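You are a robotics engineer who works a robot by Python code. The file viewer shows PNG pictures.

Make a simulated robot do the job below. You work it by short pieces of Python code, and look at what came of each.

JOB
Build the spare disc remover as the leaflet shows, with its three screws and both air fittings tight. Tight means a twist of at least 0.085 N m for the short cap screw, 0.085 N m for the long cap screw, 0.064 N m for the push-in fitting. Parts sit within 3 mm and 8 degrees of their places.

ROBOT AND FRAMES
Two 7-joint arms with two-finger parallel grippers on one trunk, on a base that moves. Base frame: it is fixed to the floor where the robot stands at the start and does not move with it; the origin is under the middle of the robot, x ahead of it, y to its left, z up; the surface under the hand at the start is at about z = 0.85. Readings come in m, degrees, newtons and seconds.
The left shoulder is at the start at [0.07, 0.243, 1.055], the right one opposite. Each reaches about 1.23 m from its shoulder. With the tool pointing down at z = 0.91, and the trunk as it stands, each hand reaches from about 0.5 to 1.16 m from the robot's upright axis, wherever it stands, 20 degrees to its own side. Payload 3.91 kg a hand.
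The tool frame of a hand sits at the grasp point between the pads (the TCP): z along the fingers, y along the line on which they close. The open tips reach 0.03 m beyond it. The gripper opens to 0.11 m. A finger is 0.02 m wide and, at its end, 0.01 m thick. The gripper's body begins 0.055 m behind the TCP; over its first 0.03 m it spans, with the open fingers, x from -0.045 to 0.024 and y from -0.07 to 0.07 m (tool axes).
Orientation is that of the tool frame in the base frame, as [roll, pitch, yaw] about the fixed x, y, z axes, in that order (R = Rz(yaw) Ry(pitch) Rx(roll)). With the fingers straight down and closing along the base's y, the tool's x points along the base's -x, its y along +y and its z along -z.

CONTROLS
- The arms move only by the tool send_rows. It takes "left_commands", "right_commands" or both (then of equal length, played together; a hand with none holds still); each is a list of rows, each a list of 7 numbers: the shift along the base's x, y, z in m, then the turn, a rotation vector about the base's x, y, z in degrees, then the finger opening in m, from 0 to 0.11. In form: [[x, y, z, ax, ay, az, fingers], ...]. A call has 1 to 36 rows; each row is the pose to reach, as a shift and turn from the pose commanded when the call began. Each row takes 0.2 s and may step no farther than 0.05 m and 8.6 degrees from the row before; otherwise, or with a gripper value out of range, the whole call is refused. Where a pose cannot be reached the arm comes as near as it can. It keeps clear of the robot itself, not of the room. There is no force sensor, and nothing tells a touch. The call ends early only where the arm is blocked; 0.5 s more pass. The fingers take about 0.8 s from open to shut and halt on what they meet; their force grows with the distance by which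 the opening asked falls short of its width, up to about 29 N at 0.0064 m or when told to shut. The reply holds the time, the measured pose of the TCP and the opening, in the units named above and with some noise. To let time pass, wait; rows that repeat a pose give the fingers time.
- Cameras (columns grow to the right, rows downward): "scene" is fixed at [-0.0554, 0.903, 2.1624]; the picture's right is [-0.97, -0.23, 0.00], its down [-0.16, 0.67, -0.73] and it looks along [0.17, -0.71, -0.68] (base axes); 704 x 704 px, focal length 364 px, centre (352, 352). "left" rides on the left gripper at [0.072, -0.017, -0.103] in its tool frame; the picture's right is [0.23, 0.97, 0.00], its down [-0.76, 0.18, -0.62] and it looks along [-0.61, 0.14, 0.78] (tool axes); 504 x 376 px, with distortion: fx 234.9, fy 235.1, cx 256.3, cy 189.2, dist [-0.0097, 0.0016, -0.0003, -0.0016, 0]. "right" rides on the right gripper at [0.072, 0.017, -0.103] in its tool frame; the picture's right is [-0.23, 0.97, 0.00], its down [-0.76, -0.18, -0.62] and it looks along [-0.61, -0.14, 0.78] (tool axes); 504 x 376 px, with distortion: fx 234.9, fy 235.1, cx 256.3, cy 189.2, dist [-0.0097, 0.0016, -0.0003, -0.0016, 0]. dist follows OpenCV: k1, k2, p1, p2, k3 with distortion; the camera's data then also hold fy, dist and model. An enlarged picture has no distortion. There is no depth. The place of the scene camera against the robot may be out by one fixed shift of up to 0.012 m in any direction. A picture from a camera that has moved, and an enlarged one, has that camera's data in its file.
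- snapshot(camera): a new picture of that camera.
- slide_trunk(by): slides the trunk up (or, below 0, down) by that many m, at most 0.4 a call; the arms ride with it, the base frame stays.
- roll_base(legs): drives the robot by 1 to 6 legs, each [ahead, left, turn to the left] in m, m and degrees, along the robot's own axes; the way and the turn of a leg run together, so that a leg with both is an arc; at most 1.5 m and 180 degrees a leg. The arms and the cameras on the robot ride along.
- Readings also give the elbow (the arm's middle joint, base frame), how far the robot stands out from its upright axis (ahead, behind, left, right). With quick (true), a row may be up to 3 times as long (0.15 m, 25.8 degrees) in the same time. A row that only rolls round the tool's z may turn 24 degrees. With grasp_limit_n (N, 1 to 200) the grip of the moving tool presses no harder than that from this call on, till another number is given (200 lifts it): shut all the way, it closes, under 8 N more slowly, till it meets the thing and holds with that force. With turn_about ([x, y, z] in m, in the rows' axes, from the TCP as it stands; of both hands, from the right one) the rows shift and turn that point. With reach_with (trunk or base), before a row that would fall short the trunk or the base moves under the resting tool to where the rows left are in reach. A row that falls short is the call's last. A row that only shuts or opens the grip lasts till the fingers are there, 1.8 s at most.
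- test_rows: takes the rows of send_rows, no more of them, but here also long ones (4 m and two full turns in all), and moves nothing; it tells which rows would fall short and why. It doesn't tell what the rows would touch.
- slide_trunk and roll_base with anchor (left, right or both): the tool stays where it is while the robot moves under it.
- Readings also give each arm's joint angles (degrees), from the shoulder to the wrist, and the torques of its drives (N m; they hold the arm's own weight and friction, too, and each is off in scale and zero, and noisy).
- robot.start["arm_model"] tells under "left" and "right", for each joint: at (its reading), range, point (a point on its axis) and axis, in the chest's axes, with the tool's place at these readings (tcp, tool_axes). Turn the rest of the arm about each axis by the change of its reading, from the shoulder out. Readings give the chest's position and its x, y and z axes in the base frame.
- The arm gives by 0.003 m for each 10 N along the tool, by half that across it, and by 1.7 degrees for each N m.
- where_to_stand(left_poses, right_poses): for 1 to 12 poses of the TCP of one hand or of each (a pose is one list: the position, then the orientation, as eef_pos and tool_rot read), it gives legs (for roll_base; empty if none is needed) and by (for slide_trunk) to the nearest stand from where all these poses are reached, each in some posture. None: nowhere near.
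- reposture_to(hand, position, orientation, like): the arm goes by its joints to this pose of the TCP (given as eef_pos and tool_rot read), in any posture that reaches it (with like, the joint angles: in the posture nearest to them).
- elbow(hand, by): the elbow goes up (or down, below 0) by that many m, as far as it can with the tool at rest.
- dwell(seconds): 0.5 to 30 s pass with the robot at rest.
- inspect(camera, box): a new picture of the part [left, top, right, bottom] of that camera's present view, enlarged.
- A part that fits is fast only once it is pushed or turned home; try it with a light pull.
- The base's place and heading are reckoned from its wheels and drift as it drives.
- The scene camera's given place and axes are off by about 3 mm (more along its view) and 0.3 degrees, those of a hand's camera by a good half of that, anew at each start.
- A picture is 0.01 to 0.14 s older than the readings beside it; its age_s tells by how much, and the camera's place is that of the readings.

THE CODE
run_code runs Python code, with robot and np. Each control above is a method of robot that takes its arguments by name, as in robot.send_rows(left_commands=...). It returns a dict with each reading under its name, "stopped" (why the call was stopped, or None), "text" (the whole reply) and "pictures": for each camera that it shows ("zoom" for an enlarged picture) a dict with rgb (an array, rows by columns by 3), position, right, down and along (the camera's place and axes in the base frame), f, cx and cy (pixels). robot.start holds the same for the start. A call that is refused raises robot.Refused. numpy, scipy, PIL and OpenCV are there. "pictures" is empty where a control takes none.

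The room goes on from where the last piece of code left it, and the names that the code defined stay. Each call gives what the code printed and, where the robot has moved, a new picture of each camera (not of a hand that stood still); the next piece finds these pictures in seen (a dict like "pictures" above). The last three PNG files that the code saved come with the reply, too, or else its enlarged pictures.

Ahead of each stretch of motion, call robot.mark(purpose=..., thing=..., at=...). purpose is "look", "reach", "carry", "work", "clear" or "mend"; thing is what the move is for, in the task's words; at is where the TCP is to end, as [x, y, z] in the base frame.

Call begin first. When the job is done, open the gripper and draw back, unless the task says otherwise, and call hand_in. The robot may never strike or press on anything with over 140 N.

Request:
begin()

```text
The code runs in /workdir/runs/start0.
clock: 0.0
left_eef_pos: [0.6353, 0.0827, 1.1921]
left_tool_rot: [179.9, 0.1, 180.0]
left_opening: 0.1102
left_joint angles: [101.4, 34.5, -65.5, 109.0, -69.8, 115.2, -98.9]
left_joint torques: [41.62, -2.67, 17.37, -6.87, -0.19, -0.14, -0.16]
left_elbow: [0.5215, 0.5183, 1.1635]
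right_eef_pos: [0.6823, -0.5829, 1.1223]
right_tool_rot: [-180.0, 0.0, 180.0]
right_opening: 0.1101
right_joint angles: [-17.2, 120.0, 22.6, 98.1, 118.4, -88.3, 18.2]
right_joint torques: [22.89, 36.92, 16.61, -9.76, 0.15, -0.04, 0.25]
right_elbow: [0.1877, -0.7035, 1.3187]
trunk travel left (down, up): [-0.5, 0.44]
robot x, y, heading: [0.0023, -0.0039, -0.0]
stands out: [0.731, 0.27, 0.609, 0.8]
chest position: [0.0095, -0.001, 1.0533]
chest axes: [[1.0, 0.0, -0.0083], [0.0, 1.0, 0.0026], [0.0083, -0.0026, 1.0]]
at 0 s; pictures: scene, right, left
```

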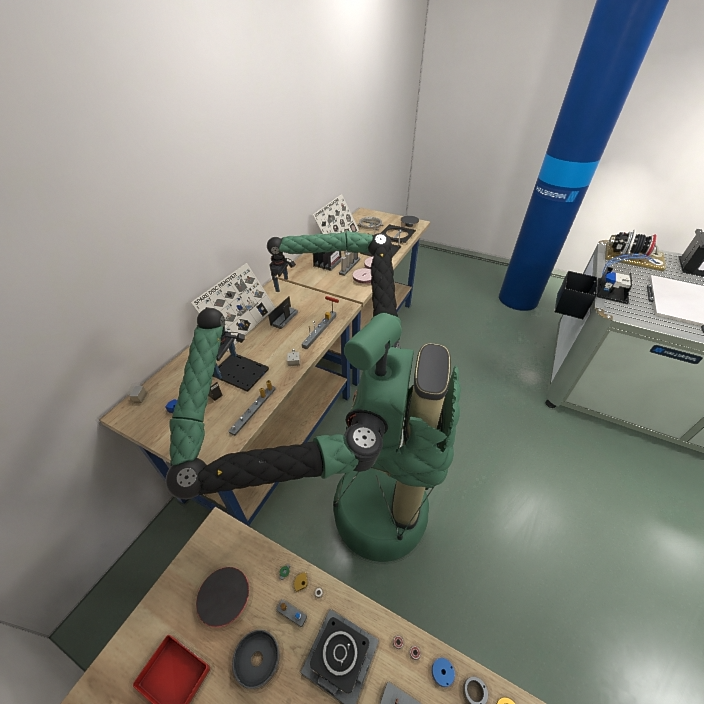

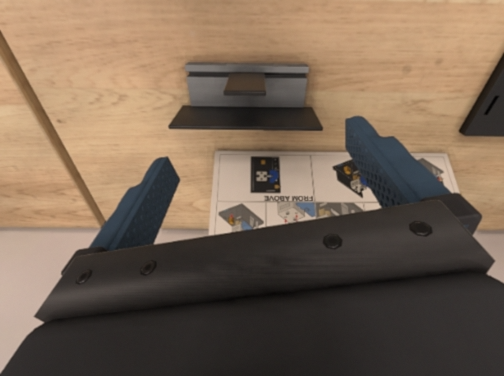

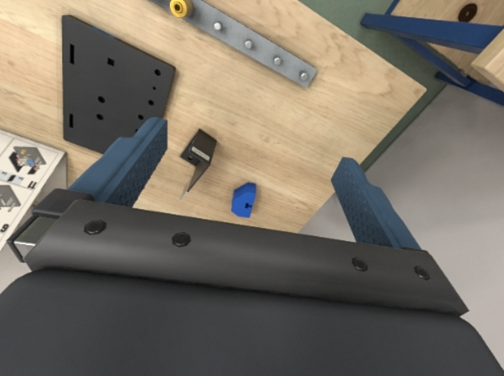

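```python
print(robot.start.keys())
print(robot.start['arm_model'])
for k,p in robot.start['pictures'].items():
    print(k,{a:(b if a!='rgb' else b.shape) for a,b in p.items()})
r1=robot.inspect(camera='scene',box=[180,250,290,360])
r2=robot.inspect(camera='scene',box=[200,340,310,450])
r3=robot.inspect(camera='scene',box=[255,270,365,380])
print(r1['text'])
```

```text
dict_keys(['stopped', 'text', 'clock', 'left_eef_pos', 'left_tool_rot', 'left_opening', 'left_joint angles', 'left_joint torques', 'left_elbow', 'right_eef_pos', 'right_tool_rot', 'right_opening', 'right_joint angles', 'right_joint torques', 'right_elbow', 'trunk travel left (down, up)', 'robot x, y, heading', 'stands out', 'chest position', 'chest axes', 'pictures', 'arm_model'])
{'left': {'at': [101.41, 34.52, -65.52, 109.0, -69.75, 115.16, -98.94], 'range': [[-66.0, 170.0], [-23.0, 147.0], [-147.0, 147.0], [2.0, 144.0], [-164.0, 164.0], [-115.0, 115.0], [-172.0, 172.0]], 'point': [[0.0612, 0.1586, 0.0008], [0.0612, 0.2452, 0.0006], [0.1921, 0.3372, 0.0279], [0.5128, 0.5241, 0.1107], [0.5676, 0.3924, 0.1916], [0.6131, 0.0894, 0.3378], [0.6139, 0.0892, 0.2828]], 'axis': [[0.0, -1.0, 0.0026], [-0.206, 0.0025, 0.9786], [-0.8063, -0.5671, -0.1682], [0.4172, -0.3435, -0.8414], [-0.1339, 0.8925, -0.4308], [0.9877, 0.1554, 0.015], [-0.0158, 0.0039, 0.9999]], 'slides': [False, False, False, False, False, False, False], 'tcp': [0.6161, 0.0887, 0.1479], 'tool_axes': [[-0.9999, -0.0001, -0.0158], [0.0, 1.0, -0.0039], [0.0158, -0.0039, -0.9999]]}, 'right': {'at': [-17.22, 120.03, 22.56, 98.09, 118.4, -88.25, 18.2], 'range': [[-66.0, 170.0], [-23.0, 147.0], [-147.0, 147.0], [2.0, 144.0], [-164.0, 164.0], [-115.0, 115.0], [-172.0, 172.0]], 'point': [[0.0612, -0.1532, 0.0016], [0.0612, -0.2398, 0.0019], [0.0846, -0.3801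, 0.08], [0.1756, -0.7002, 0.2641], [0.3377, -0.6812, 0.2794], [0.6602, -0.5753, 0.2738], [0.6611, -0.5756, 0.2188]], 'axis': [[0.0, -1.0, 0.0026], [-0.9576, 0.0008, 0.2881], [0.1442, -0.8645, 0.4815], [-0.137, 0.4644, 0.875], [0.95, 0.3118, -0.0167], [0.312, -0.95, 0.0095], [0.016, -0.0047, -0.9999]], 'slides': [False, False, False, False, False, False, False], 'tcp': [0.6633, -0.5762, 0.0838], 'tool_axes': [[-0.9999, 0.0002, -0.016], [0.0003, 1.0, -0.0047], [0.016, -0.0047, -0.9999]]}}
scene {'position': array([-0.0554,  0.903 ,  2.1624]), 'right': array([-0.9721, -0.2346,  0.    ]), 'down': array([-0.1606,  0.6656, -0.7288]), 'along': array([ 0.171 , -0.7085, -0.6847]), 'f': 364.3, 'cx': 352.0, 'cy': 352.0, 'age_s': 0.074, 'rgb': (704, 704, 3)}
right {'position': array([ 0.61  , -0.5653,  1.2261]), 'right': array([ 0.2262,  0.9741, -0.0013]), 'down': array([ 0.7626, -0.1763,  0.6224]), 'along': array([ 0.606 , -0.1418, -0.7827]), 'f': 234.9, 'cx': 256.3, 'cy': 189.2, 'fy': 235.1, 'dist': array([-0.0097,  0.0016, -0.0003, -0.0016,  0.    ]), 'model': 'radial', 'age_s': 0.076, 'rgb': (376, 504, 3)}
left {'position': array([0.5628, 0.0655, 1.2947]), 'right': array([-0.2276,  0.9737,  0.0018]), 'down': array([0.7622, 0.1769, 0.6227]), 'along': array([ 0.606 ,  0.1431, -0.7825]), 'f': 234.9, 'cx': 256.3, 'cy': 189.2, 'fy': 235.1, 'dist': array([-0.0097,  0.0016, -0.0003, -0.0016,  0.    ]), 'model': 'radial', 'age_s': 0.099, 'rgb': (376, 504, 3)}
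6.40 times; it has an f, cx and cy of its own
at 0 s; pictures: 002_zoom.png, 003_zoom.png, 004_zoom.png
```

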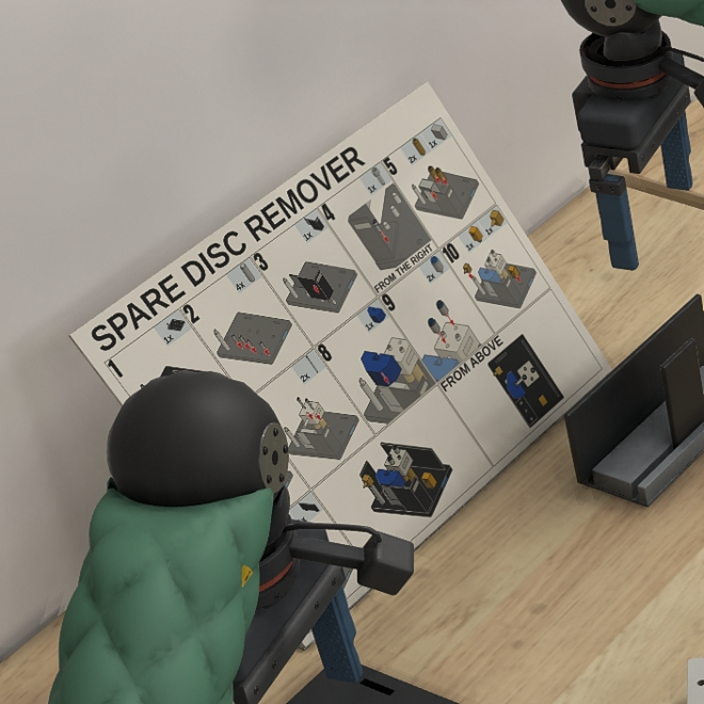

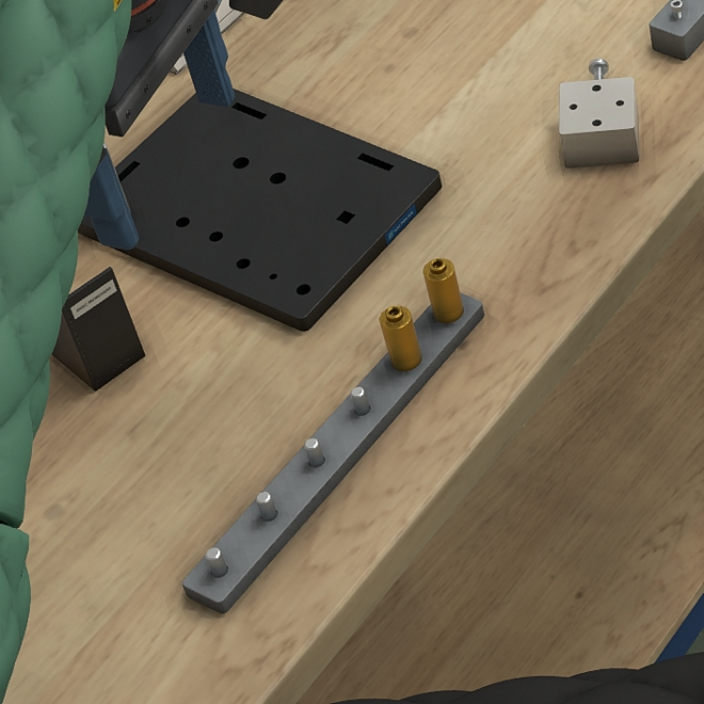

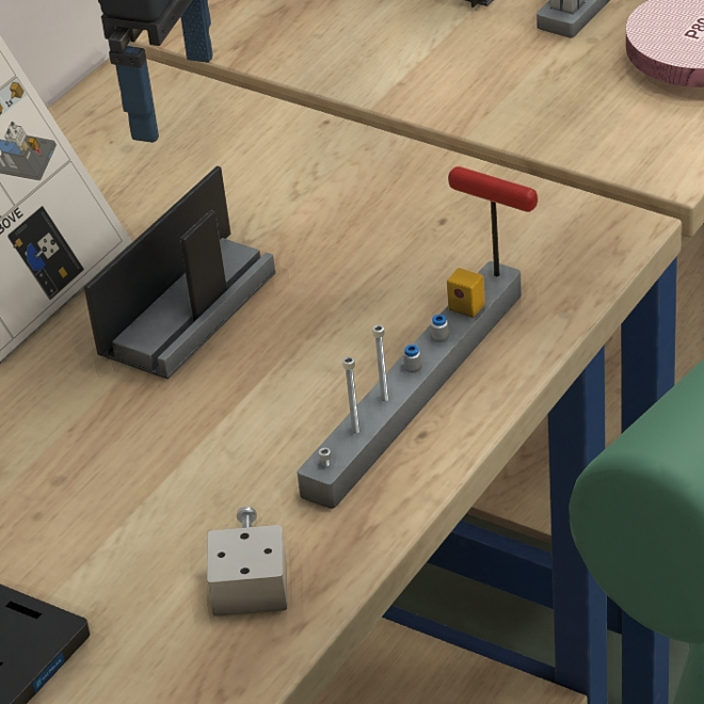

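```python
from PIL import Image
import cv2
def save(im,name):
    Image.fromarray(np.asarray(im).astype(np.uint8)).save(name)
r1=robot.inspect(camera='scene',box=[110,340,230,460])
r2=robot.inspect(camera='right',box=[205,140,385,240])
r3=robot.inspect(camera='left',box=[50,0,270,230])
print(r1['pictures'].keys(), r2['pictures']['zoom']['rgb'].shape, r3['pictures']['zoom']['rgb'].shape)
print({a:(b if a!='rgb' else b.shape) for a,b in r2['pictures']['zoom'].items()})
```

```text
dict_keys(['zoom']) (376, 504, 3) (376, 504, 3)
{'position': array([ 0.61  , -0.5653,  1.2261]), 'right': array([ 0.2262,  0.9741, -0.0013]), 'down': array([ 0.7626, -0.1763,  0.6224]), 'along': array([ 0.606 , -0.1418, -0.7827]), 'f': 654.9, 'cx': 142.8, 'cy': 185.8, 'age_s': 0.076, 'rgb': (376, 504, 3)}
at 0 s; pictures: 005_zoom.png, 006_zoom.png, 007_zoom.png
```

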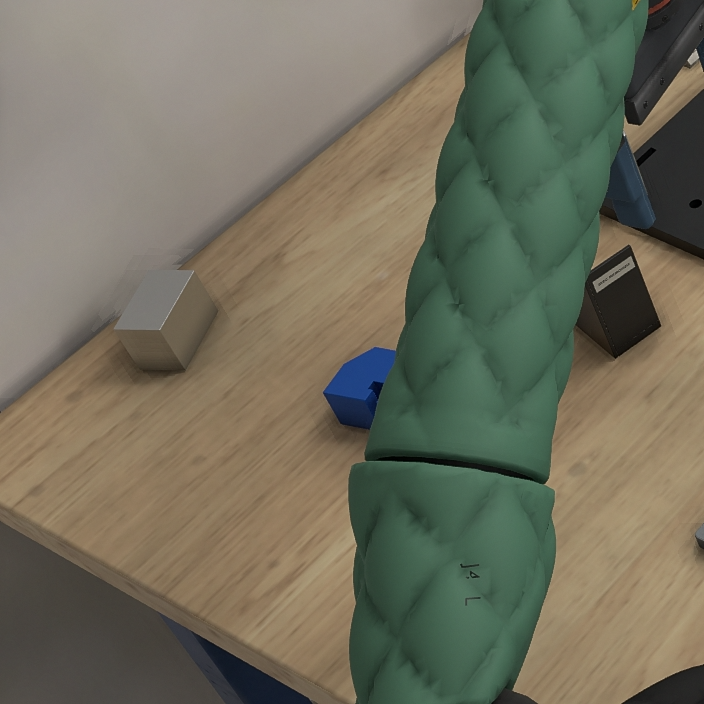

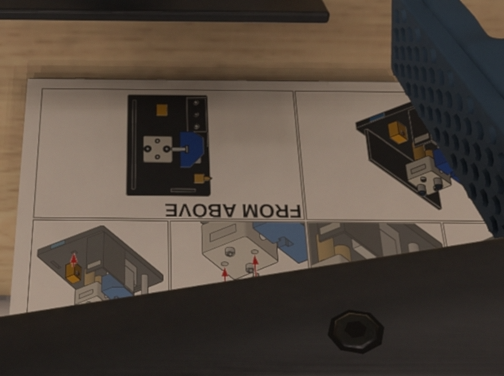

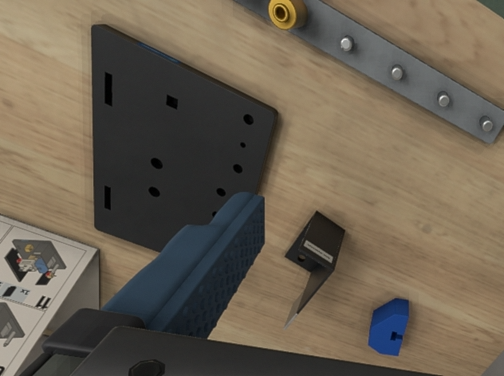

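```python
from scipy.spatial.transform import Rotation as Rot
np.set_printoptions(precision=4,suppress=True,linewidth=150)
def ray(p,u,v):
    fx=p['f']; fy=p.get('fy',fx)
    if 'dist' in p and p['dist'] is not None:
        K=np.array([[fx,0,p['cx']],[0,fy,p['cy']],[0,0,1.]])
        x,y=cv2.undistortPoints(np.array([[[u,v]]],float),K,np.array(p['dist'],float))[0,0]
    else:
        x=(u-p['cx'])/fx; y=(v-p['cy'])/fy
    d=np.array(p['along'])+x*np.array(p['right'])+y*np.array(p['down'])
    return np.array(p['position'],float),d/np.linalg.norm(d)
def onz(p,u,v,z):
    o,d=ray(p,u,v); return o+d*(z-o[2])/d[2]
def proj(p,X):
    X=np.atleast_2d(np.array(X,float))-np.array(p['position'])
    z=X@np.array(p['along']); x=X@np.array(p['right'])/z; y=X@np.array(p['down'])/z
    fx=p['f']; fy=p.get('fy',fx)
    if 'dist' in p and p['dist'] is not None:
        k1,k2,p1,p2,k3=p['dist']; r2=x*x+y*y; c=1+k1*r2+k2*r2*r2+k3*r2**3
        x,y=x*c+2*p1*x*y+p2*(r2+2*x*x), y*c+p1*(r2+2*y*y)+2*p2*x*y
    return np.squeeze(np.stack([p['cx']+fx*x,p['cy']+fy*y],1))
def tri(obs):
    A=np.zeros((3,3)); b=np.zeros(3); rs=[]
    for p,u,v in obs:
        o,d=ray(p,u,v); M=np.eye(3)-np.outer(d,d); A+=M; b+=M@o; rs.append((o,d))
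    X=np.linalg.solve(A,b)
    return X,[float(np.linalg.norm(np.cross(X-o,d))) for o,d in rs]
def zoom(cam,box):
    return robot.inspect(camera=cam,box=[int(round(b)) for b in box])['pictures']['zoom']
S0=robot.start['pictures']['scene']; L0=robot.start['pictures']['left']; R0=robot.start['pictures']['right']
zA=zoom('scene',[200,340,310,450]); zB=zoom('scene',[255,270,365,380]); zC=zoom('scene',[110,340,230,460]); zD=zoom('scene',[180,250,290,360])
zL=r3['pictures']['zoom']
for n,p,u,v,z in [('plate c1',zA,305,322,.86),('plate c2',zA,441,172,.86),('plate c3',zA,225,86,.86),('pin1',zA,215,555,.87),('pin4',zA,360,395,.87),('spacer1',zA,395,313,.89),('spacer2',zA,439,265,.89),('cyl',zA,597,105,.88),('bracket',zA,95,385,.85),('grey',zC,155,300,.88),('blue',zC,360,375,.87),('short',zB,324,453,.88),('key',zB,496,273,.87),('yellow',zB,465,280,.89),('rack',zB,165,375,.85),('leaf',zD,610,370,.85),('leaf2',zD,303,645,.85),('tab',zB,675,250,.85),('tab2',zC,0,520,.85)]:
    print(n,onz(p,u,v,z))
print(tri([(zA,303,289),(zL,249,119)]))
print(tri([(zA,345,217),(zL,172,102)]))
print(tri([(zA,278,178),(zL,156,163)]))
print(tri([(zA,215,553),(zL,488,123)]))
print(tri([(zA,395,311),(zL,282,13)]))
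```

```text
plate c1 [ 0.6846 -0.0743  0.86  ]
plate c2 [ 0.6486 -0.2414  0.86  ]
plate c3 [ 0.8579 -0.2915  0.86  ]
pin1 [0.648 0.135 0.87 ]
pin4 [ 0.6114 -0.0133  0.87  ]
spacer1 [ 0.6083 -0.0748  0.89  ]
spacer2 [ 0.5959 -0.1256  0.89  ]
cyl [ 0.547  -0.3223  0.88  ]
bracket [0.8113 0.0088 0.85  ]
grey [1.1699 0.0657 0.88  ]
blue [0.9774 0.088  0.87  ]
short [ 0.525  -0.4508  0.88  ]
key [ 0.4573 -0.7346  0.87  ]
yellow [ 0.4736 -0.6927  0.89  ]
rack [ 0.7087 -0.5483  0.85  ]
leaf [ 0.8143 -0.7254  0.85  ]
leaf2 [ 0.9145 -0.3097  0.85  ]
tab [ 0.3113 -0.8338  0.85  ]
tab2 [1.1708 0.2568 0.85  ]
(array([ 0.6709, -0.0587,  0.916 ]), [0.0036840542755677396, 0.00368405427556761])
(array([ 0.6695, -0.1239,  0.9213]), [0.005812443949833787, 0.005812443949833728])
(array([ 0.7175, -0.1297,  0.9473]), [0.0035094824812545175, 0.003509482481254636])
(array([0.6286, 0.1567, 0.9085]), [0.0007853638985794573, 0.0007853638985793663])
(array([ 0.5825, -0.0257,  0.9497]), [0.006652804655814802, 0.006652804655814751])
at 0 s; pictures: 009_zoom.png, 010_zoom.png, 011_zoom.png
```

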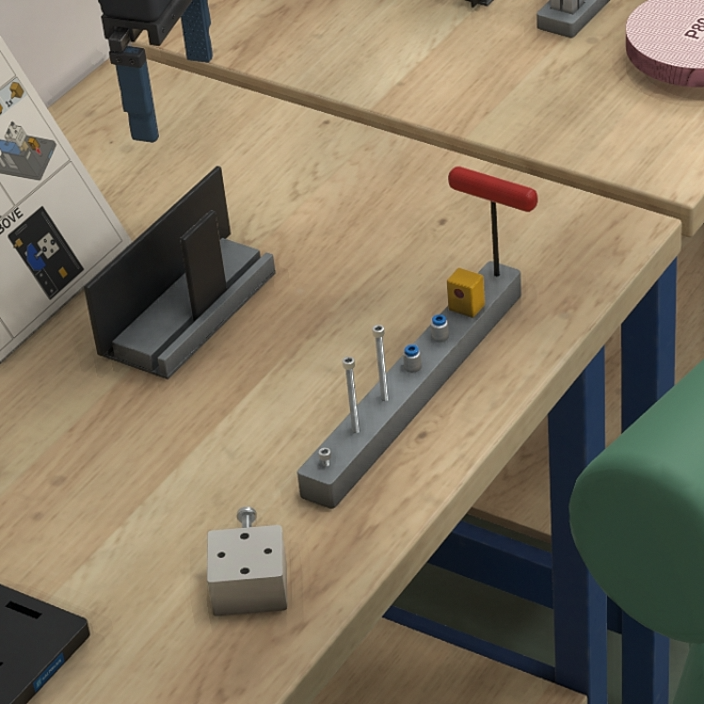

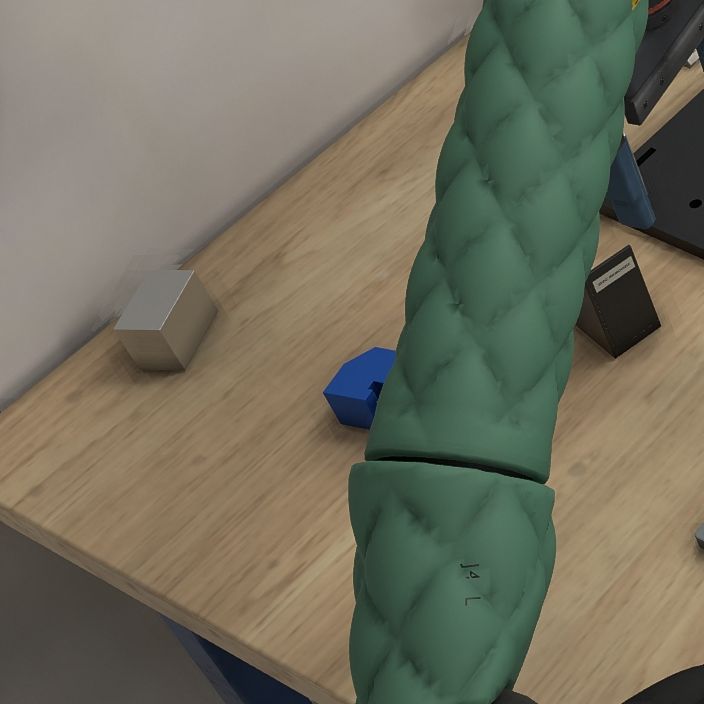

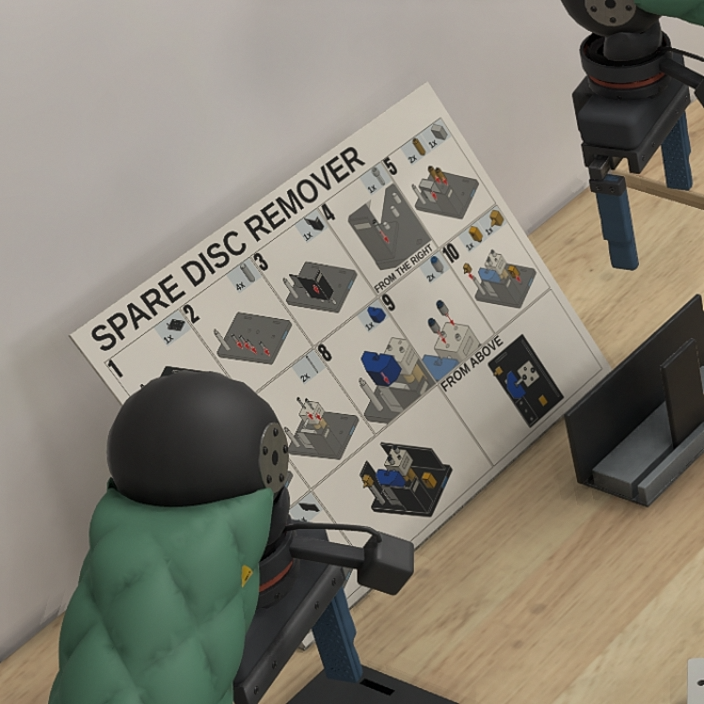

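```python
import time
print('BR',tri([(zD,610,370),(R0,215,151)]), onz(R0,215,151,.85))
print('BL',tri([(zD,303,645),(L0,66,152)]), onz(L0,66,152,.85), onz(R0,447,154,.85))
for n,u,v in [('c',93,26),('c2',280,108),('c3',95,230),('h',249,119),('sq',172,102)]:
    print(n,onz(zL,u,v,.86))
print('blue',onz(zL,388,325,.87),'brk',onz(zL,318,250,.89))
# leaflet top corners: assume rectangle
BR=onz(zD,610,370,.85); BL=onz(zD,303,645,.85)
e=(BR-BL)/np.linalg.norm(BR-BL)
for n,u,v,B in [('TL',70,336,BL),('TR',428,83,BR)]:
    o,d=ray(zD,u,v); t=((B-o)@e)/(d@e); X=o+t*d; print(n,X,np.linalg.norm(X-B))
print(np.linalg.norm(BR-BL),e)
```

```text
BR (array([ 0.7822, -0.673 ,  0.8911]), [0.004098775519658922, 0.004098775519658637]) [ 0.7983 -0.6863  0.85  ]
BL (array([ 0.7849, -0.1537,  1.0136]), [0.0070278643148794576, 0.00702786431487936]) [ 0.9003 -0.2747  0.85  ] [ 0.8999 -0.2724  0.85  ]
c [ 0.6426 -0.2113  0.86  ]
c2 [ 0.6727 -0.0437  0.86  ]
c3 [ 0.8646 -0.2647  0.86  ]
h [ 0.6905 -0.0748  0.86  ]
sq [ 0.692  -0.1504  0.86  ]
blue [0.9268 0.1195 0.87  ] brk [0.8118 0.0118 0.89  ]
TL [ 1.0627 -0.3455  1.1107] 0.30200311853990197
TR [ 0.9609 -0.7607  1.1135] 0.30357433495027336
0.4275528356497787 [-0.2344 -0.9721  0.    ]
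at 0 s; pictures: none, as the robot has not moved
```

```python
r=robot.snapshot(camera='left')
print(r.keys()); print(r['text'])
P=[];A=[]
for i in range(12):
    r=robot.snapshot(camera='left'); p=r['pictures']['left']
    P.append(p['position']);A.append(p['along'])
print(np.array(P),np.array(A))
```

```text
dict_keys(['stopped', 'text', 'taken', 'pictures'])
taken
[[0.5628 0.0655 1.2947]
 [0.5628 0.0655 1.2947]
 [0.5628 0.0655 1.2947]
 [0.5628 0.0655 1.2947]
 [0.5628 0.0655 1.2947]
 [0.5628 0.0655 1.2947]
 [0.5628 0.0655 1.2947]
 [0.5628 0.0655 1.2947]
 [0.5628 0.0655 1.2947]
 [0.5628 0.0655 1.2947]
 [0.5628 0.0655 1.2947]
 [0.5628 0.0655 1.2947]] [[ 0.606   0.1431 -0.7825]
 [ 0.606   0.1431 -0.7825]
 [ 0.606   0.1431 -0.7825]
 [ 0.606   0.1431 -0.7825]
 [ 0.606   0.1431 -0.7825]
 [ 0.606   0.1431 -0.7825]
 [ 0.606   0.1431 -0.7825]
 [ 0.606   0.1431 -0.7825]
 [ 0.606   0.1431 -0.7825]
 [ 0.606   0.1431 -0.7825]
 [ 0.606   0.1431 -0.7825]
 [ 0.606   0.1431 -0.7825]]
at 0 s; pictures: none, as the robot has not moved
```

```python
def RPY(r,p,y): return Rot.from_euler('xyz',[r,p,y],degrees=True).as_matrix()
def RV(v): return Rot.from_rotvec(np.array(v,float),degrees=True).as_matrix()
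RD=RPY(180,0,180)
def down(yaw=0,tilt=0,side=0):
    # tool down, camera on the robot's side at yaw 0; tilt>0 swings the fingers forward (away from the camera side)
    return RV([0,0,yaw])@RV([0,-tilt,0])@RV([side,0,0])@RD
cmd={'left':[np.array(robot.start['left_eef_pos'],float),RD.copy(),0.11],'right':[np.array(robot.start['right_eef_pos'],float),RD.copy(),0.11]}
last=robot.start
def meas(h,r=None):
    r=r or last
    return np.array(r[h+'_eef_pos'],float),RPY(*r[h+'_tool_rot'])
def angle(Ra,Rb): return np.degrees(np.linalg.norm(Rot.from_matrix(Rb@Ra.T).as_rotvec()))
def plan(h,wps,v=0.04,w=7.5,ease=True):
    """wps: list of (p,R,open[,nrows]); None keeps. returns absolute poses per row"""
    p0,R0_,o0=cmd[h]; out=[]
    for wp in wps:
        p1=p0 if wp[0] is None else np.array(wp[0],float); R1=R0_ if wp[1] is None else wp[1]; o1=o0 if wp[2] is None else wp[2]
        rv=Rot.from_matrix(R1@R0_.T).as_rotvec()
        n=wp[3] if len(wp)>3 else max(1,int(np.ceil(max(np.linalg.norm(p1-p0)/v,np.degrees(np.linalg.norm(rv))/w))))
        for i in range(1,n+1):
            s=i/n
            out.append((p0+s*(p1-p0),Rot.from_rotvec(rv*s).as_matrix()@R0_,o0+s*(o1-o0)))
        p0,R0_,o0=p1,R1,o1
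    return out
def torows(h,poses):
    p0,R0_,_=cmd[h]
    return [[*map(float,p-p0),*map(float,Rot.from_matrix(R@R0_.T).as_rotvec(degrees=True)),float(min(0.11,max(0,o)))] for p,R,o in poses]
def report(hs):
    for h in hs:
        p,R=meas(h)
        print(h,'pos',p,'err mm',(p-cmd[h][0])*1000,'rot err',Rot.from_matrix(R@cmd[h][1].T).as_rotvec(degrees=True).round(2),'open',last[h+'_opening'],'t',last['clock'])
def send(left=None,right=None,test=False,quiet=False,**kw):
    global last
    d={k:list(v) for k,v in (('left',left),('right',right)) if v}
    n=max(len(v) for v in d.values())
    for k in d: d[k]+= [d[k][-1]]*(n-len(d[k]))
    if test:
        idx=sorted(set(np.linspace(0,n-1,min(n,36)).round().astype(int)))
        r=robot.test_rows(**{k+'_commands':torows(k,[d[k][i] for i in idx]) for k in d}); print(r['text']); return r
    for i in range(0,n,36):
        r=robot.send_rows(**{k+'_commands':torows(k,d[k][i:i+36]) for k in d},**kw)
        last=r
        for k in d: 
            q=d[k][i:i+36][-1]; cmd[k]=[q[0].copy(),q[1].copy(),q[2]]
        if r['stopped']:
            print('STOPPED',r['stopped']); print(r['text']); report(d); raise RuntimeError('stopped')
    if not quiet: report(d)
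    return r
CAM={'left':np.array([0.072,-0.017,-0.103]),'right':np.array([0.072,0.017,-0.103])}
Rl=RV(np.array([0.226,0.974,0])*-32)@RD
pl=np.array([0.612,-0.43,1.24])-Rl@CAM['right']
print(pl)
send(right=plan('right',[(pl,Rl,0.11)]),test=True);
```

```text
[ 0.7262 -0.4568  1.1918]
every row is in reach
at 0 s; pictures: scene
```

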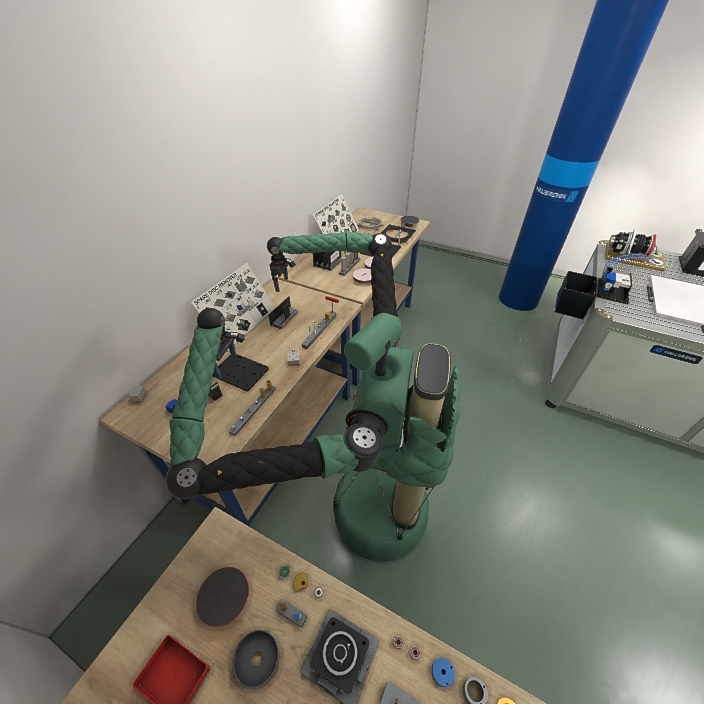

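```python
robot.mark(purpose='look',thing='leaflet',at=pl.tolist())
r=send(right=plan('right',[(pl,Rl,0.11)],v=0.035,w=6))
print(r['text']); print(r['pictures'].keys())
```

```text
right pos [ 0.724  -0.4532  1.1951] err mm [-2.2155  3.5954  3.2541] rot err [ 0.12 -0.02 -0.07] open 0.1101 t 2.5
clock: 2.5
left_eef_pos: [0.6354, 0.0824, 1.1919]
left_tool_rot: [179.9, 0.0, 180.0]
left_opening: 0.1102
left_joint angles: [101.4, 34.4, -65.6, 108.9, -69.8, 115.2, -98.9]
left_joint torques: [41.48, -3.13, 17.13, -7.19, -0.17, -0.11, -0.15]
left_elbow: [0.5244, 0.5172, 1.162]
right_eef_pos: [0.724, -0.4532, 1.1951]
right_tool_rot: [-172.1, 31.1, -177.9]
right_opening: 0.1101
right_joint angles: [-13.4, 125.6, 27.4, 110.6, 101.0, -65.2, 38.8]
right_joint torques: [21.0, 31.3, 16.24, -12.0, 0.02, 0.22, 0.1]
right_elbow: [0.1746, -0.6749, 1.3677]
right joints allow a turn about the tool's z of: [140.0, -210.0]
trunk travel left (down, up): [-0.5, 0.44]
robot x, y, heading: [0.0023, -0.0039, -0.0]
stands out: [0.751, 0.27, 0.609, 0.775]
chest position: [0.0089, -0.0024, 1.0537]
chest axes: [[1.0, 0.0001, -0.0081], [-0.0001, 1.0, 0.0019], [0.0081, -0.0019, 1.0]]
dict_keys([])
at 2 s; pictures: scene, right
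```

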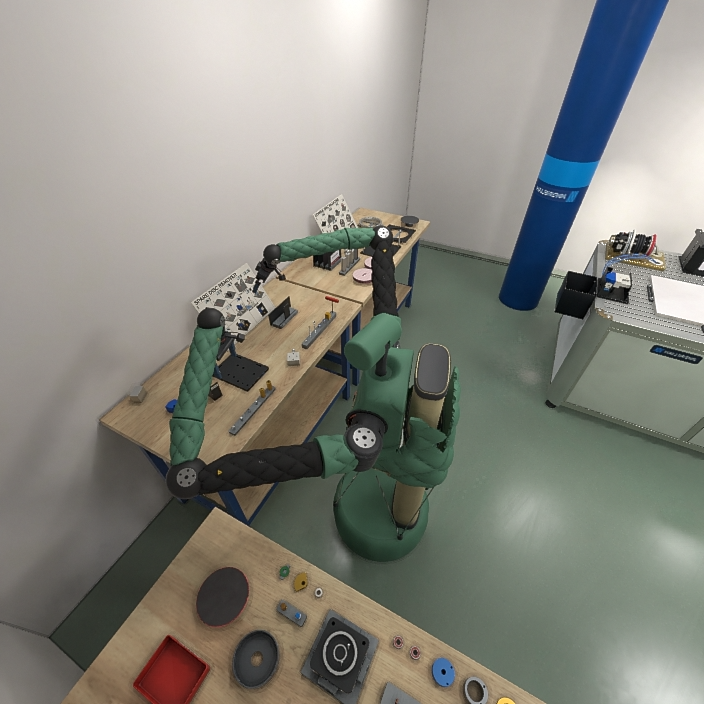

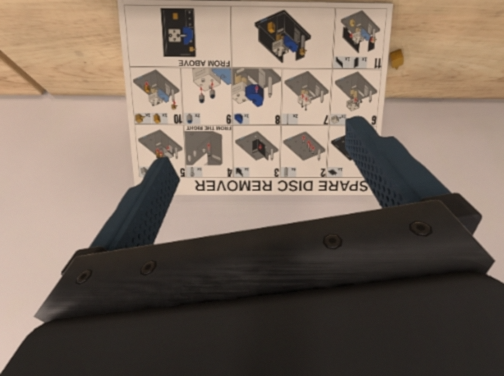

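```python
R1=seen['right']
def zrot(cam,box,name=None,scale=2,gamma=1.0,gain=1.3):
    z=zoom(cam,box); im=z['rgb'][::-1,::-1].astype(float)
    im=np.clip(255*(im/255*gain)**gamma,0,255).astype(np.uint8)
    im=cv2.resize(im,None,fx=scale,fy=scale,interpolation=cv2.INTER_CUBIC)
    if name: save(im,name)
    return z,im
leaf={}
leaf['a'],_=zrot('right',[275,118,359,181],'a.png',gain=1.4)
leaf['b'],_=zrot('right',[215,118,299,181],'b.png',gain=1.4)
leaf['c'],_=zrot('right',[135,118,235,181],'c.png',gain=1.4)
```

```text
at 2 s; pictures: a.png, b.png, c.png
```

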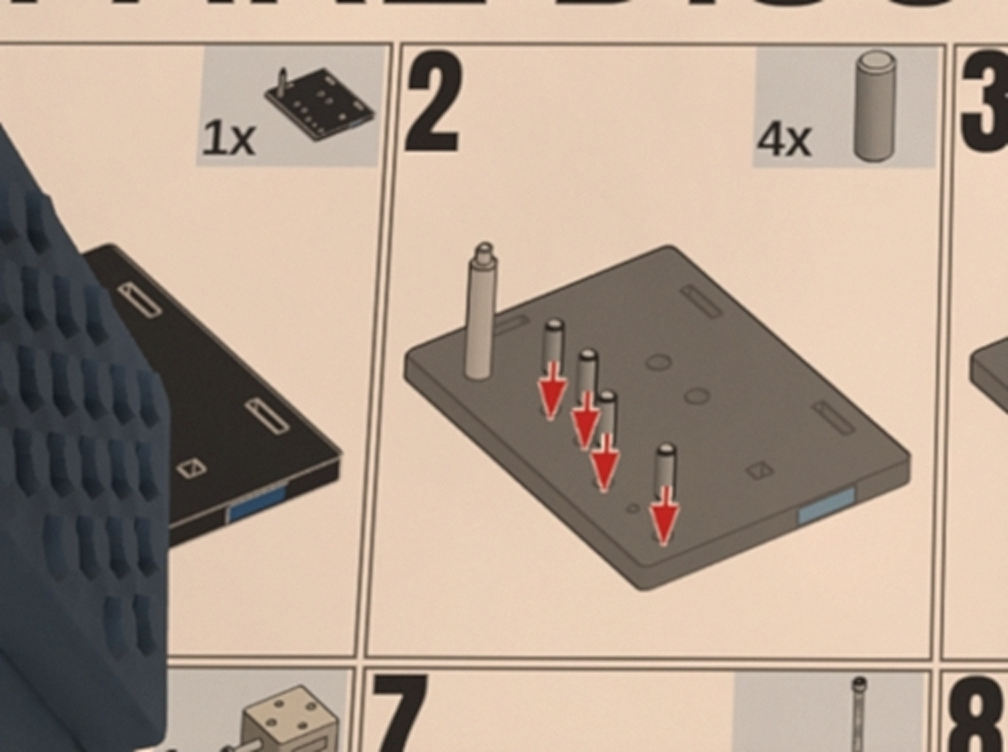

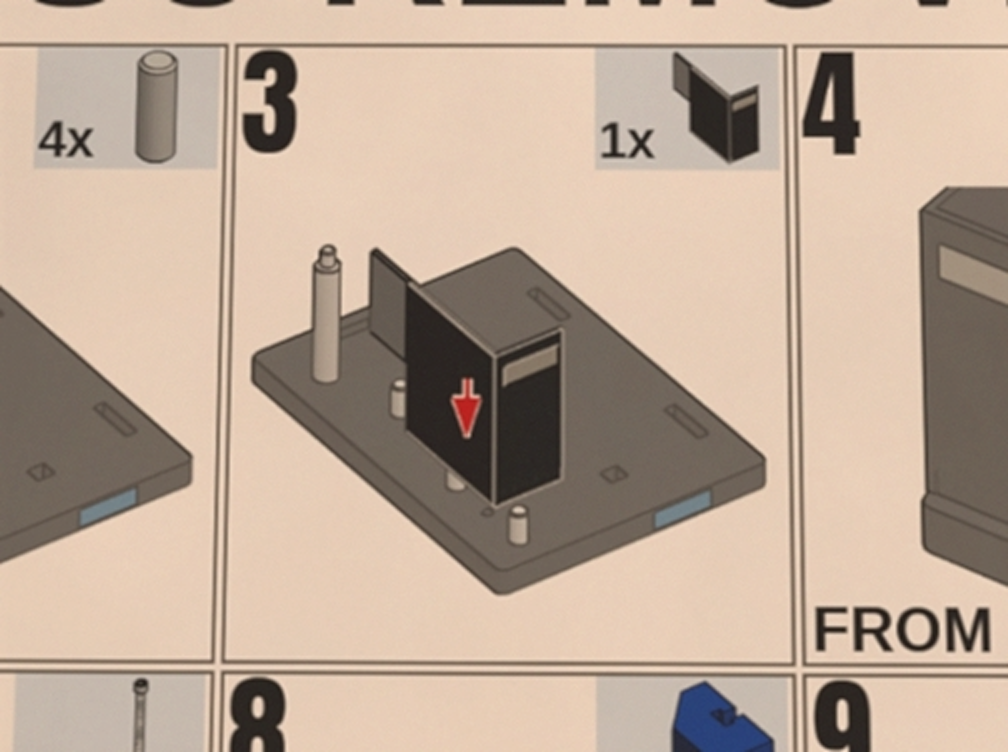

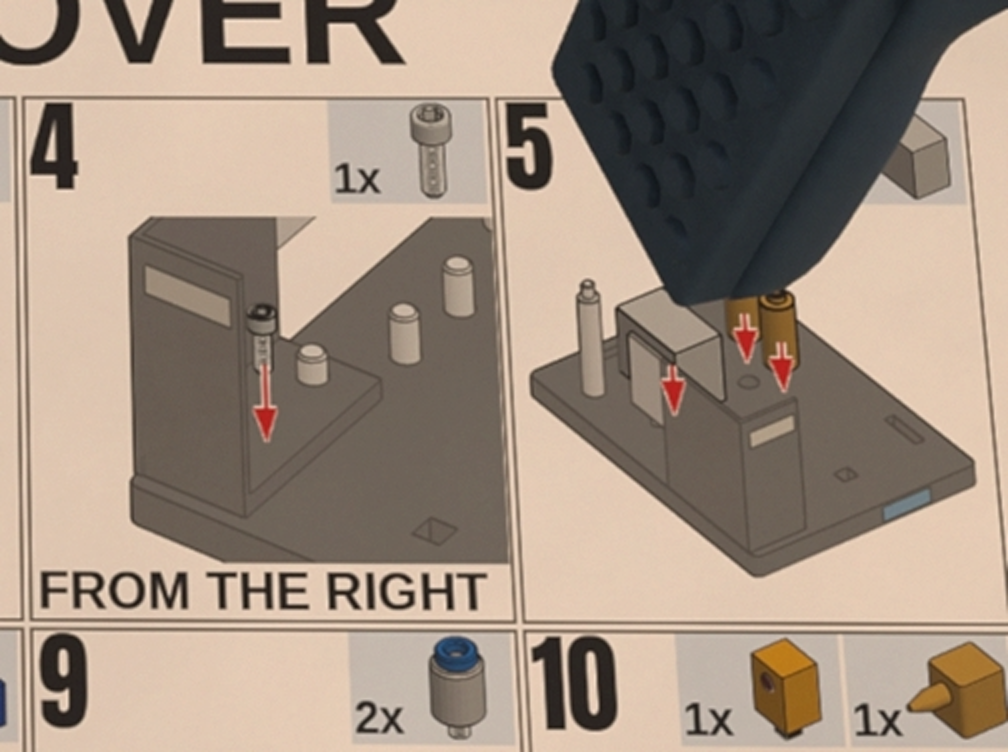

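```python
leaf['d'],_=zrot('right',[300,64,384,127],'a.png',gain=1.4)
leaf['e'],_=zrot('right',[200,64,284,127],'b.png',gain=1.4)
leaf['f'],_=zrot('right',[128,64,212,127],'c.png',gain=1.4)
```

```text
at 2 s; pictures: a.png, b.png, c.png
```

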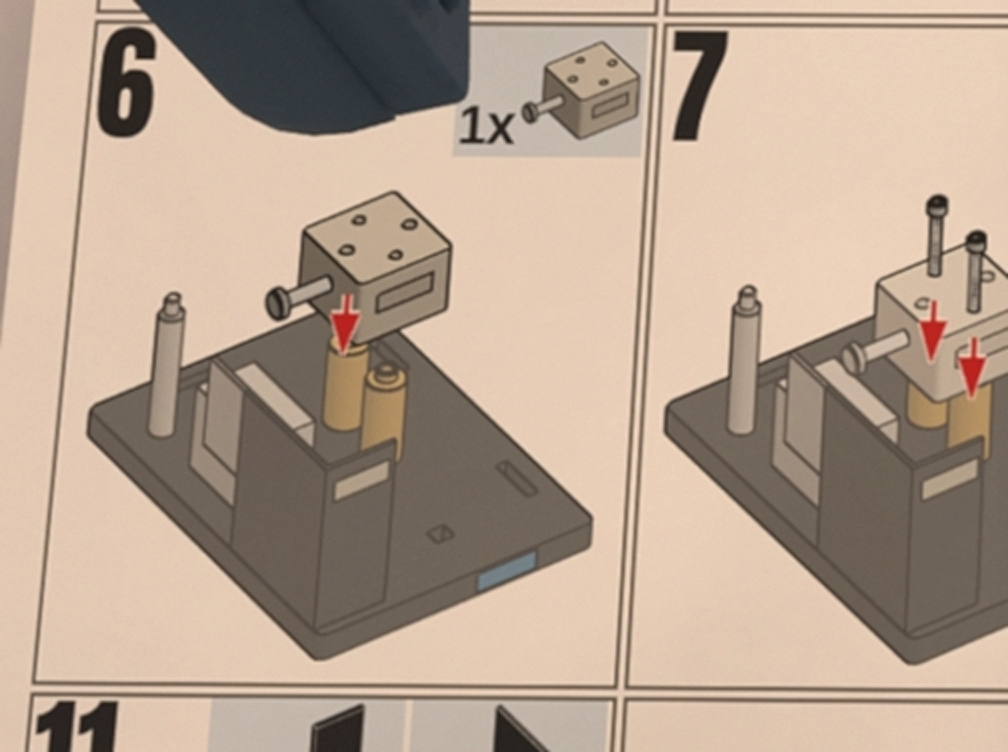

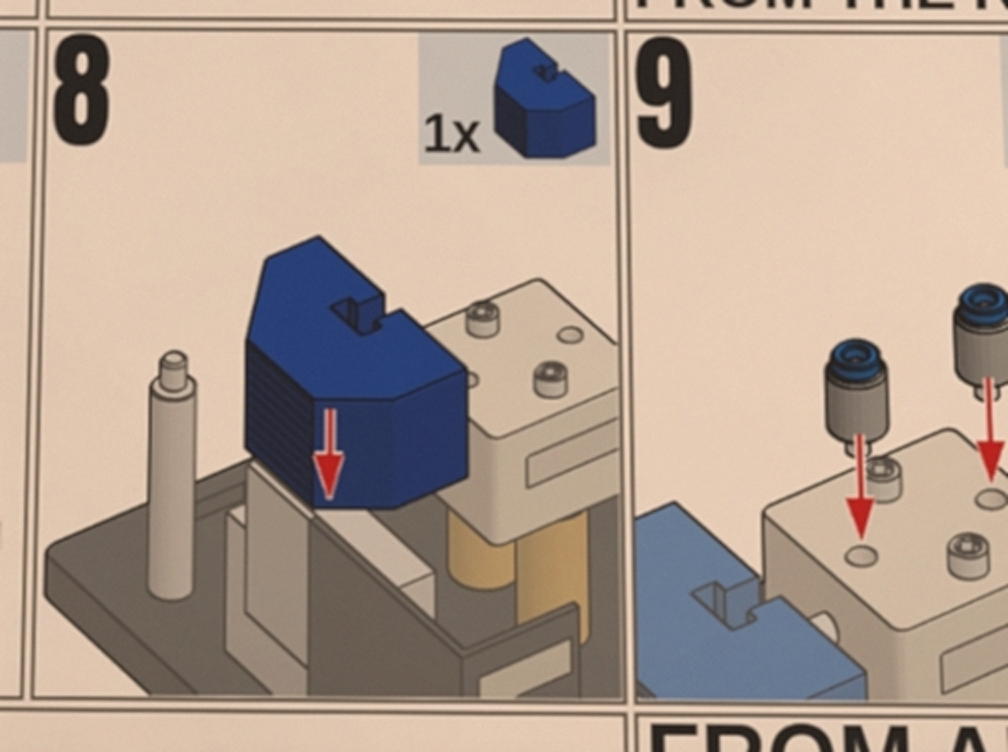

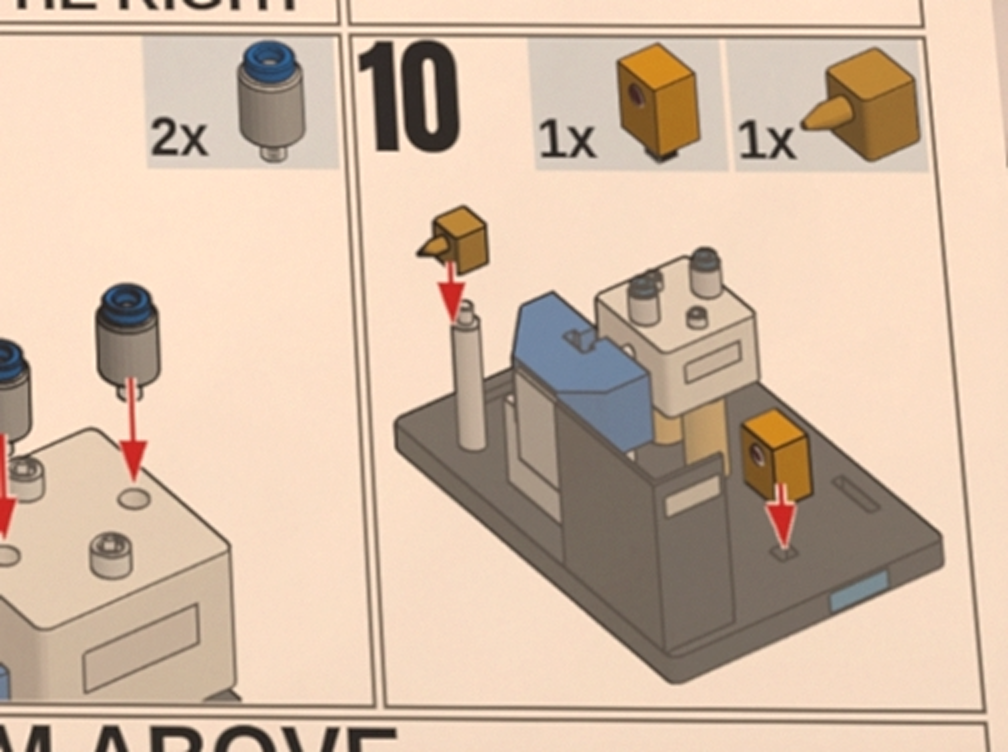

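```python
leaf['g'],_=zrot('right',[325,5,409,68],'a.png',gain=1.4)
leaf['h'],_=zrot('right',[240,5,324,68],'b.png',gain=1.5,gamma=0.7)
leaf['i'],_=zrot('right',[140,3,224,66],'c.png',gain=1.5,gamma=0.7)
```

```text
at 2 s; pictures: a.png, b.png, c.png
```

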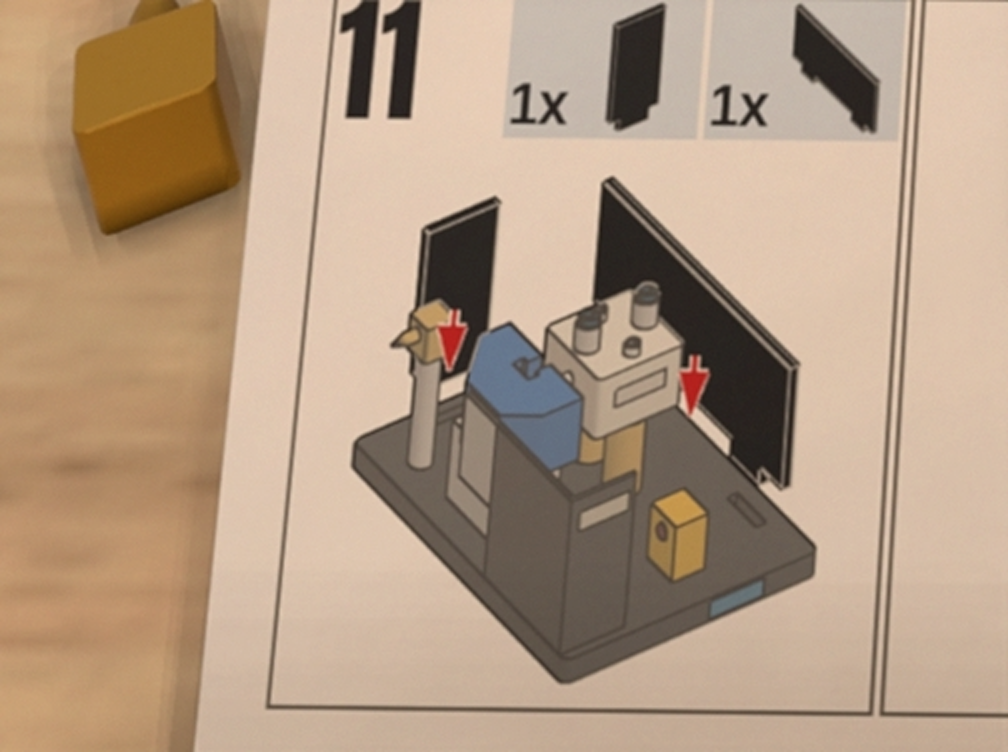

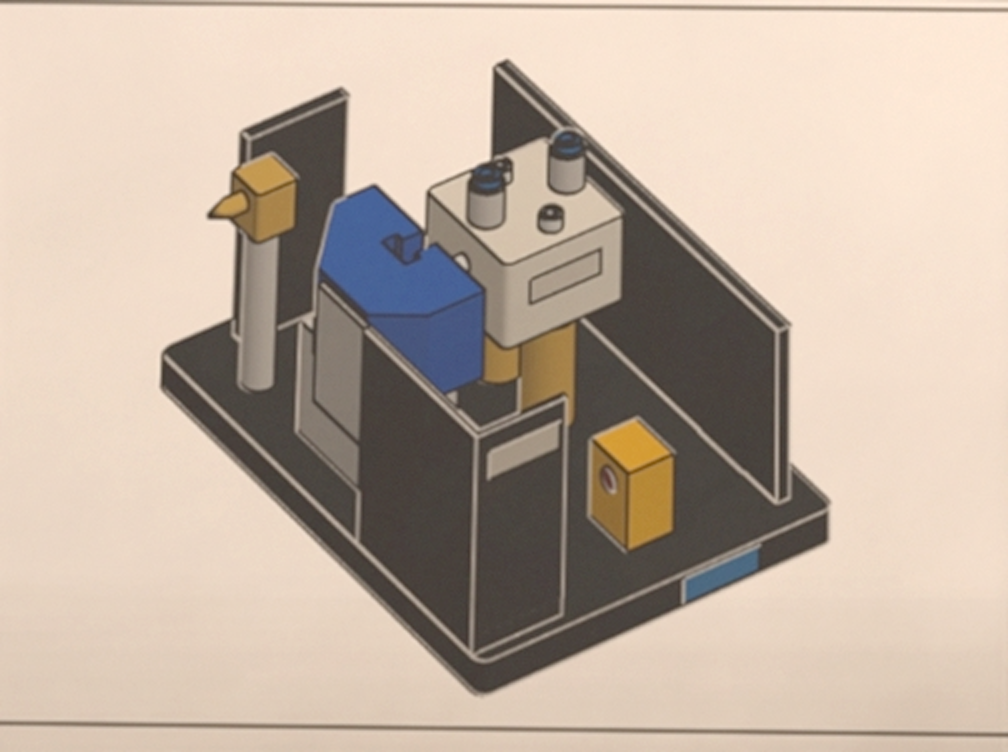

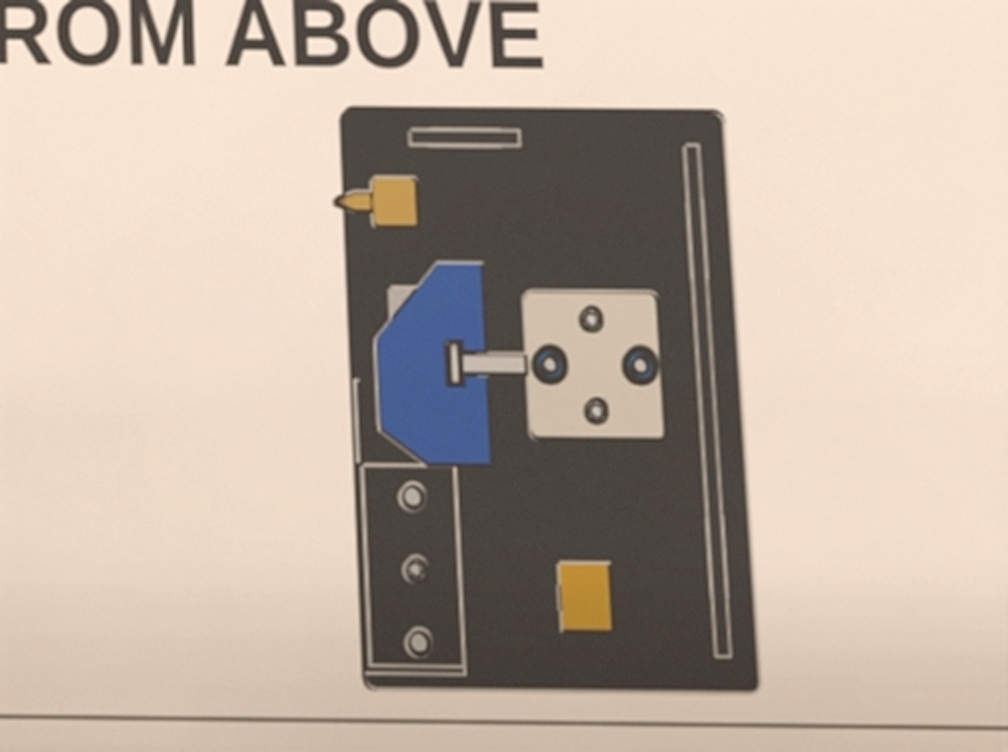

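```python
def mosaic(cam,k=3,box=(0,0,504,250)):
    W,H=(704,704) if cam=='scene' else (504,376)
    tw,th=W/k,H/k
    nx=int(np.ceil((box[2]-box[0])/(tw*0.93))); ny=int(np.ceil((box[3]-box[1])/(th*0.93)))
    xs=np.linspace(box[0],box[2]-tw,nx) if nx>1 else [(box[0]+box[2]-tw)/2]
    ys=np.linspace(box[1],box[3]-th,ny) if ny>1 else [(box[1]+box[3]-th)/2]
    f0,cx0,cy0=(364.3,352,352) if cam=='scene' else (234.9,256.3,189.2)
    F=f0*k; CX=(cx0-box[0])*k; CY=(cy0-box[1])*k; w=int((box[2]-box[0])*k); h=int((box[3]-box[1])*k)
    acc=np.zeros((h,w,3),np.float32); wt=np.zeros((h,w),np.float32)
    for y in ys:
        for x in xs:
            x=min(max(x,0),W-tw); y=min(max(y,0),H-th)
            z=zoom(cam,[x,y,x+tw,y+th]); s=F/z['f']
            M=np.array([[s,0,CX-s*z['cx']],[0,s,CY-s*z['cy']]])
            hh,ww=z['rgb'].shape[:2]
            m=np.minimum.outer(np.minimum(np.arange(hh),np.arange(hh)[::-1]),np.minimum(np.arange(ww),np.arange(ww)[::-1])).astype(np.float32)
            m=np.clip(m-1,0,20)
            mw=cv2.warpAffine(m,M,(w,h))
            acc+=cv2.warpAffine(z['rgb'].astype(np.float32),M,(w,h),flags=cv2.INTER_CUBIC,borderMode=cv2.BORDER_REPLICATE)*mw[...,None]; wt+=mw
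    out={k_:np.array(z[k_],float) for k_ in ('position','right','down','along')}
    out.update(f=F,cx=CX,cy=CY,rgb=np.clip(acc/np.maximum(wt,1e-6)[...,None],0,255).astype(np.uint8),cam=cam)
    if cam!='scene':
        out['tp'],out['tR']=meas(cam); out['open']=last[cam+'_opening']; out['cmd']=[cmd[cam][0].copy(),cmd[cam][1].copy()]; out['q']=np.array(last[cam+'_joint angles'])
    return out
V={}
t=time.time()
V['L0']=mosaic('left'); print(time.time()-t)
V['R1']=mosaic('right')
save(V['L0']['rgb'],'a.png'); save(V['R1']['rgb'],'b.png')
for k in V:
    v=V[k]; Rc=np.stack([v['right'],v['down'],v['along']],1)
    print(v['tR'].T@(v['position']-v['tp']), '\n',v['tR'].T@Rc)
```

```text
5.318560838699341
[ 0.0725 -0.0171 -0.1026] 
 [[ 0.2276 -0.7627 -0.6054]
 [ 0.9737  0.1775  0.1425]
 [-0.0013 -0.6219  0.783 ]]
[ 0.0708  0.0172 -0.1015] 
 [[-0.226  -0.7613 -0.6078]
 [ 0.9742 -0.1778 -0.1396]
 [-0.0018 -0.6235  0.7818]]
at 2 s; pictures: a.png, b.png
```

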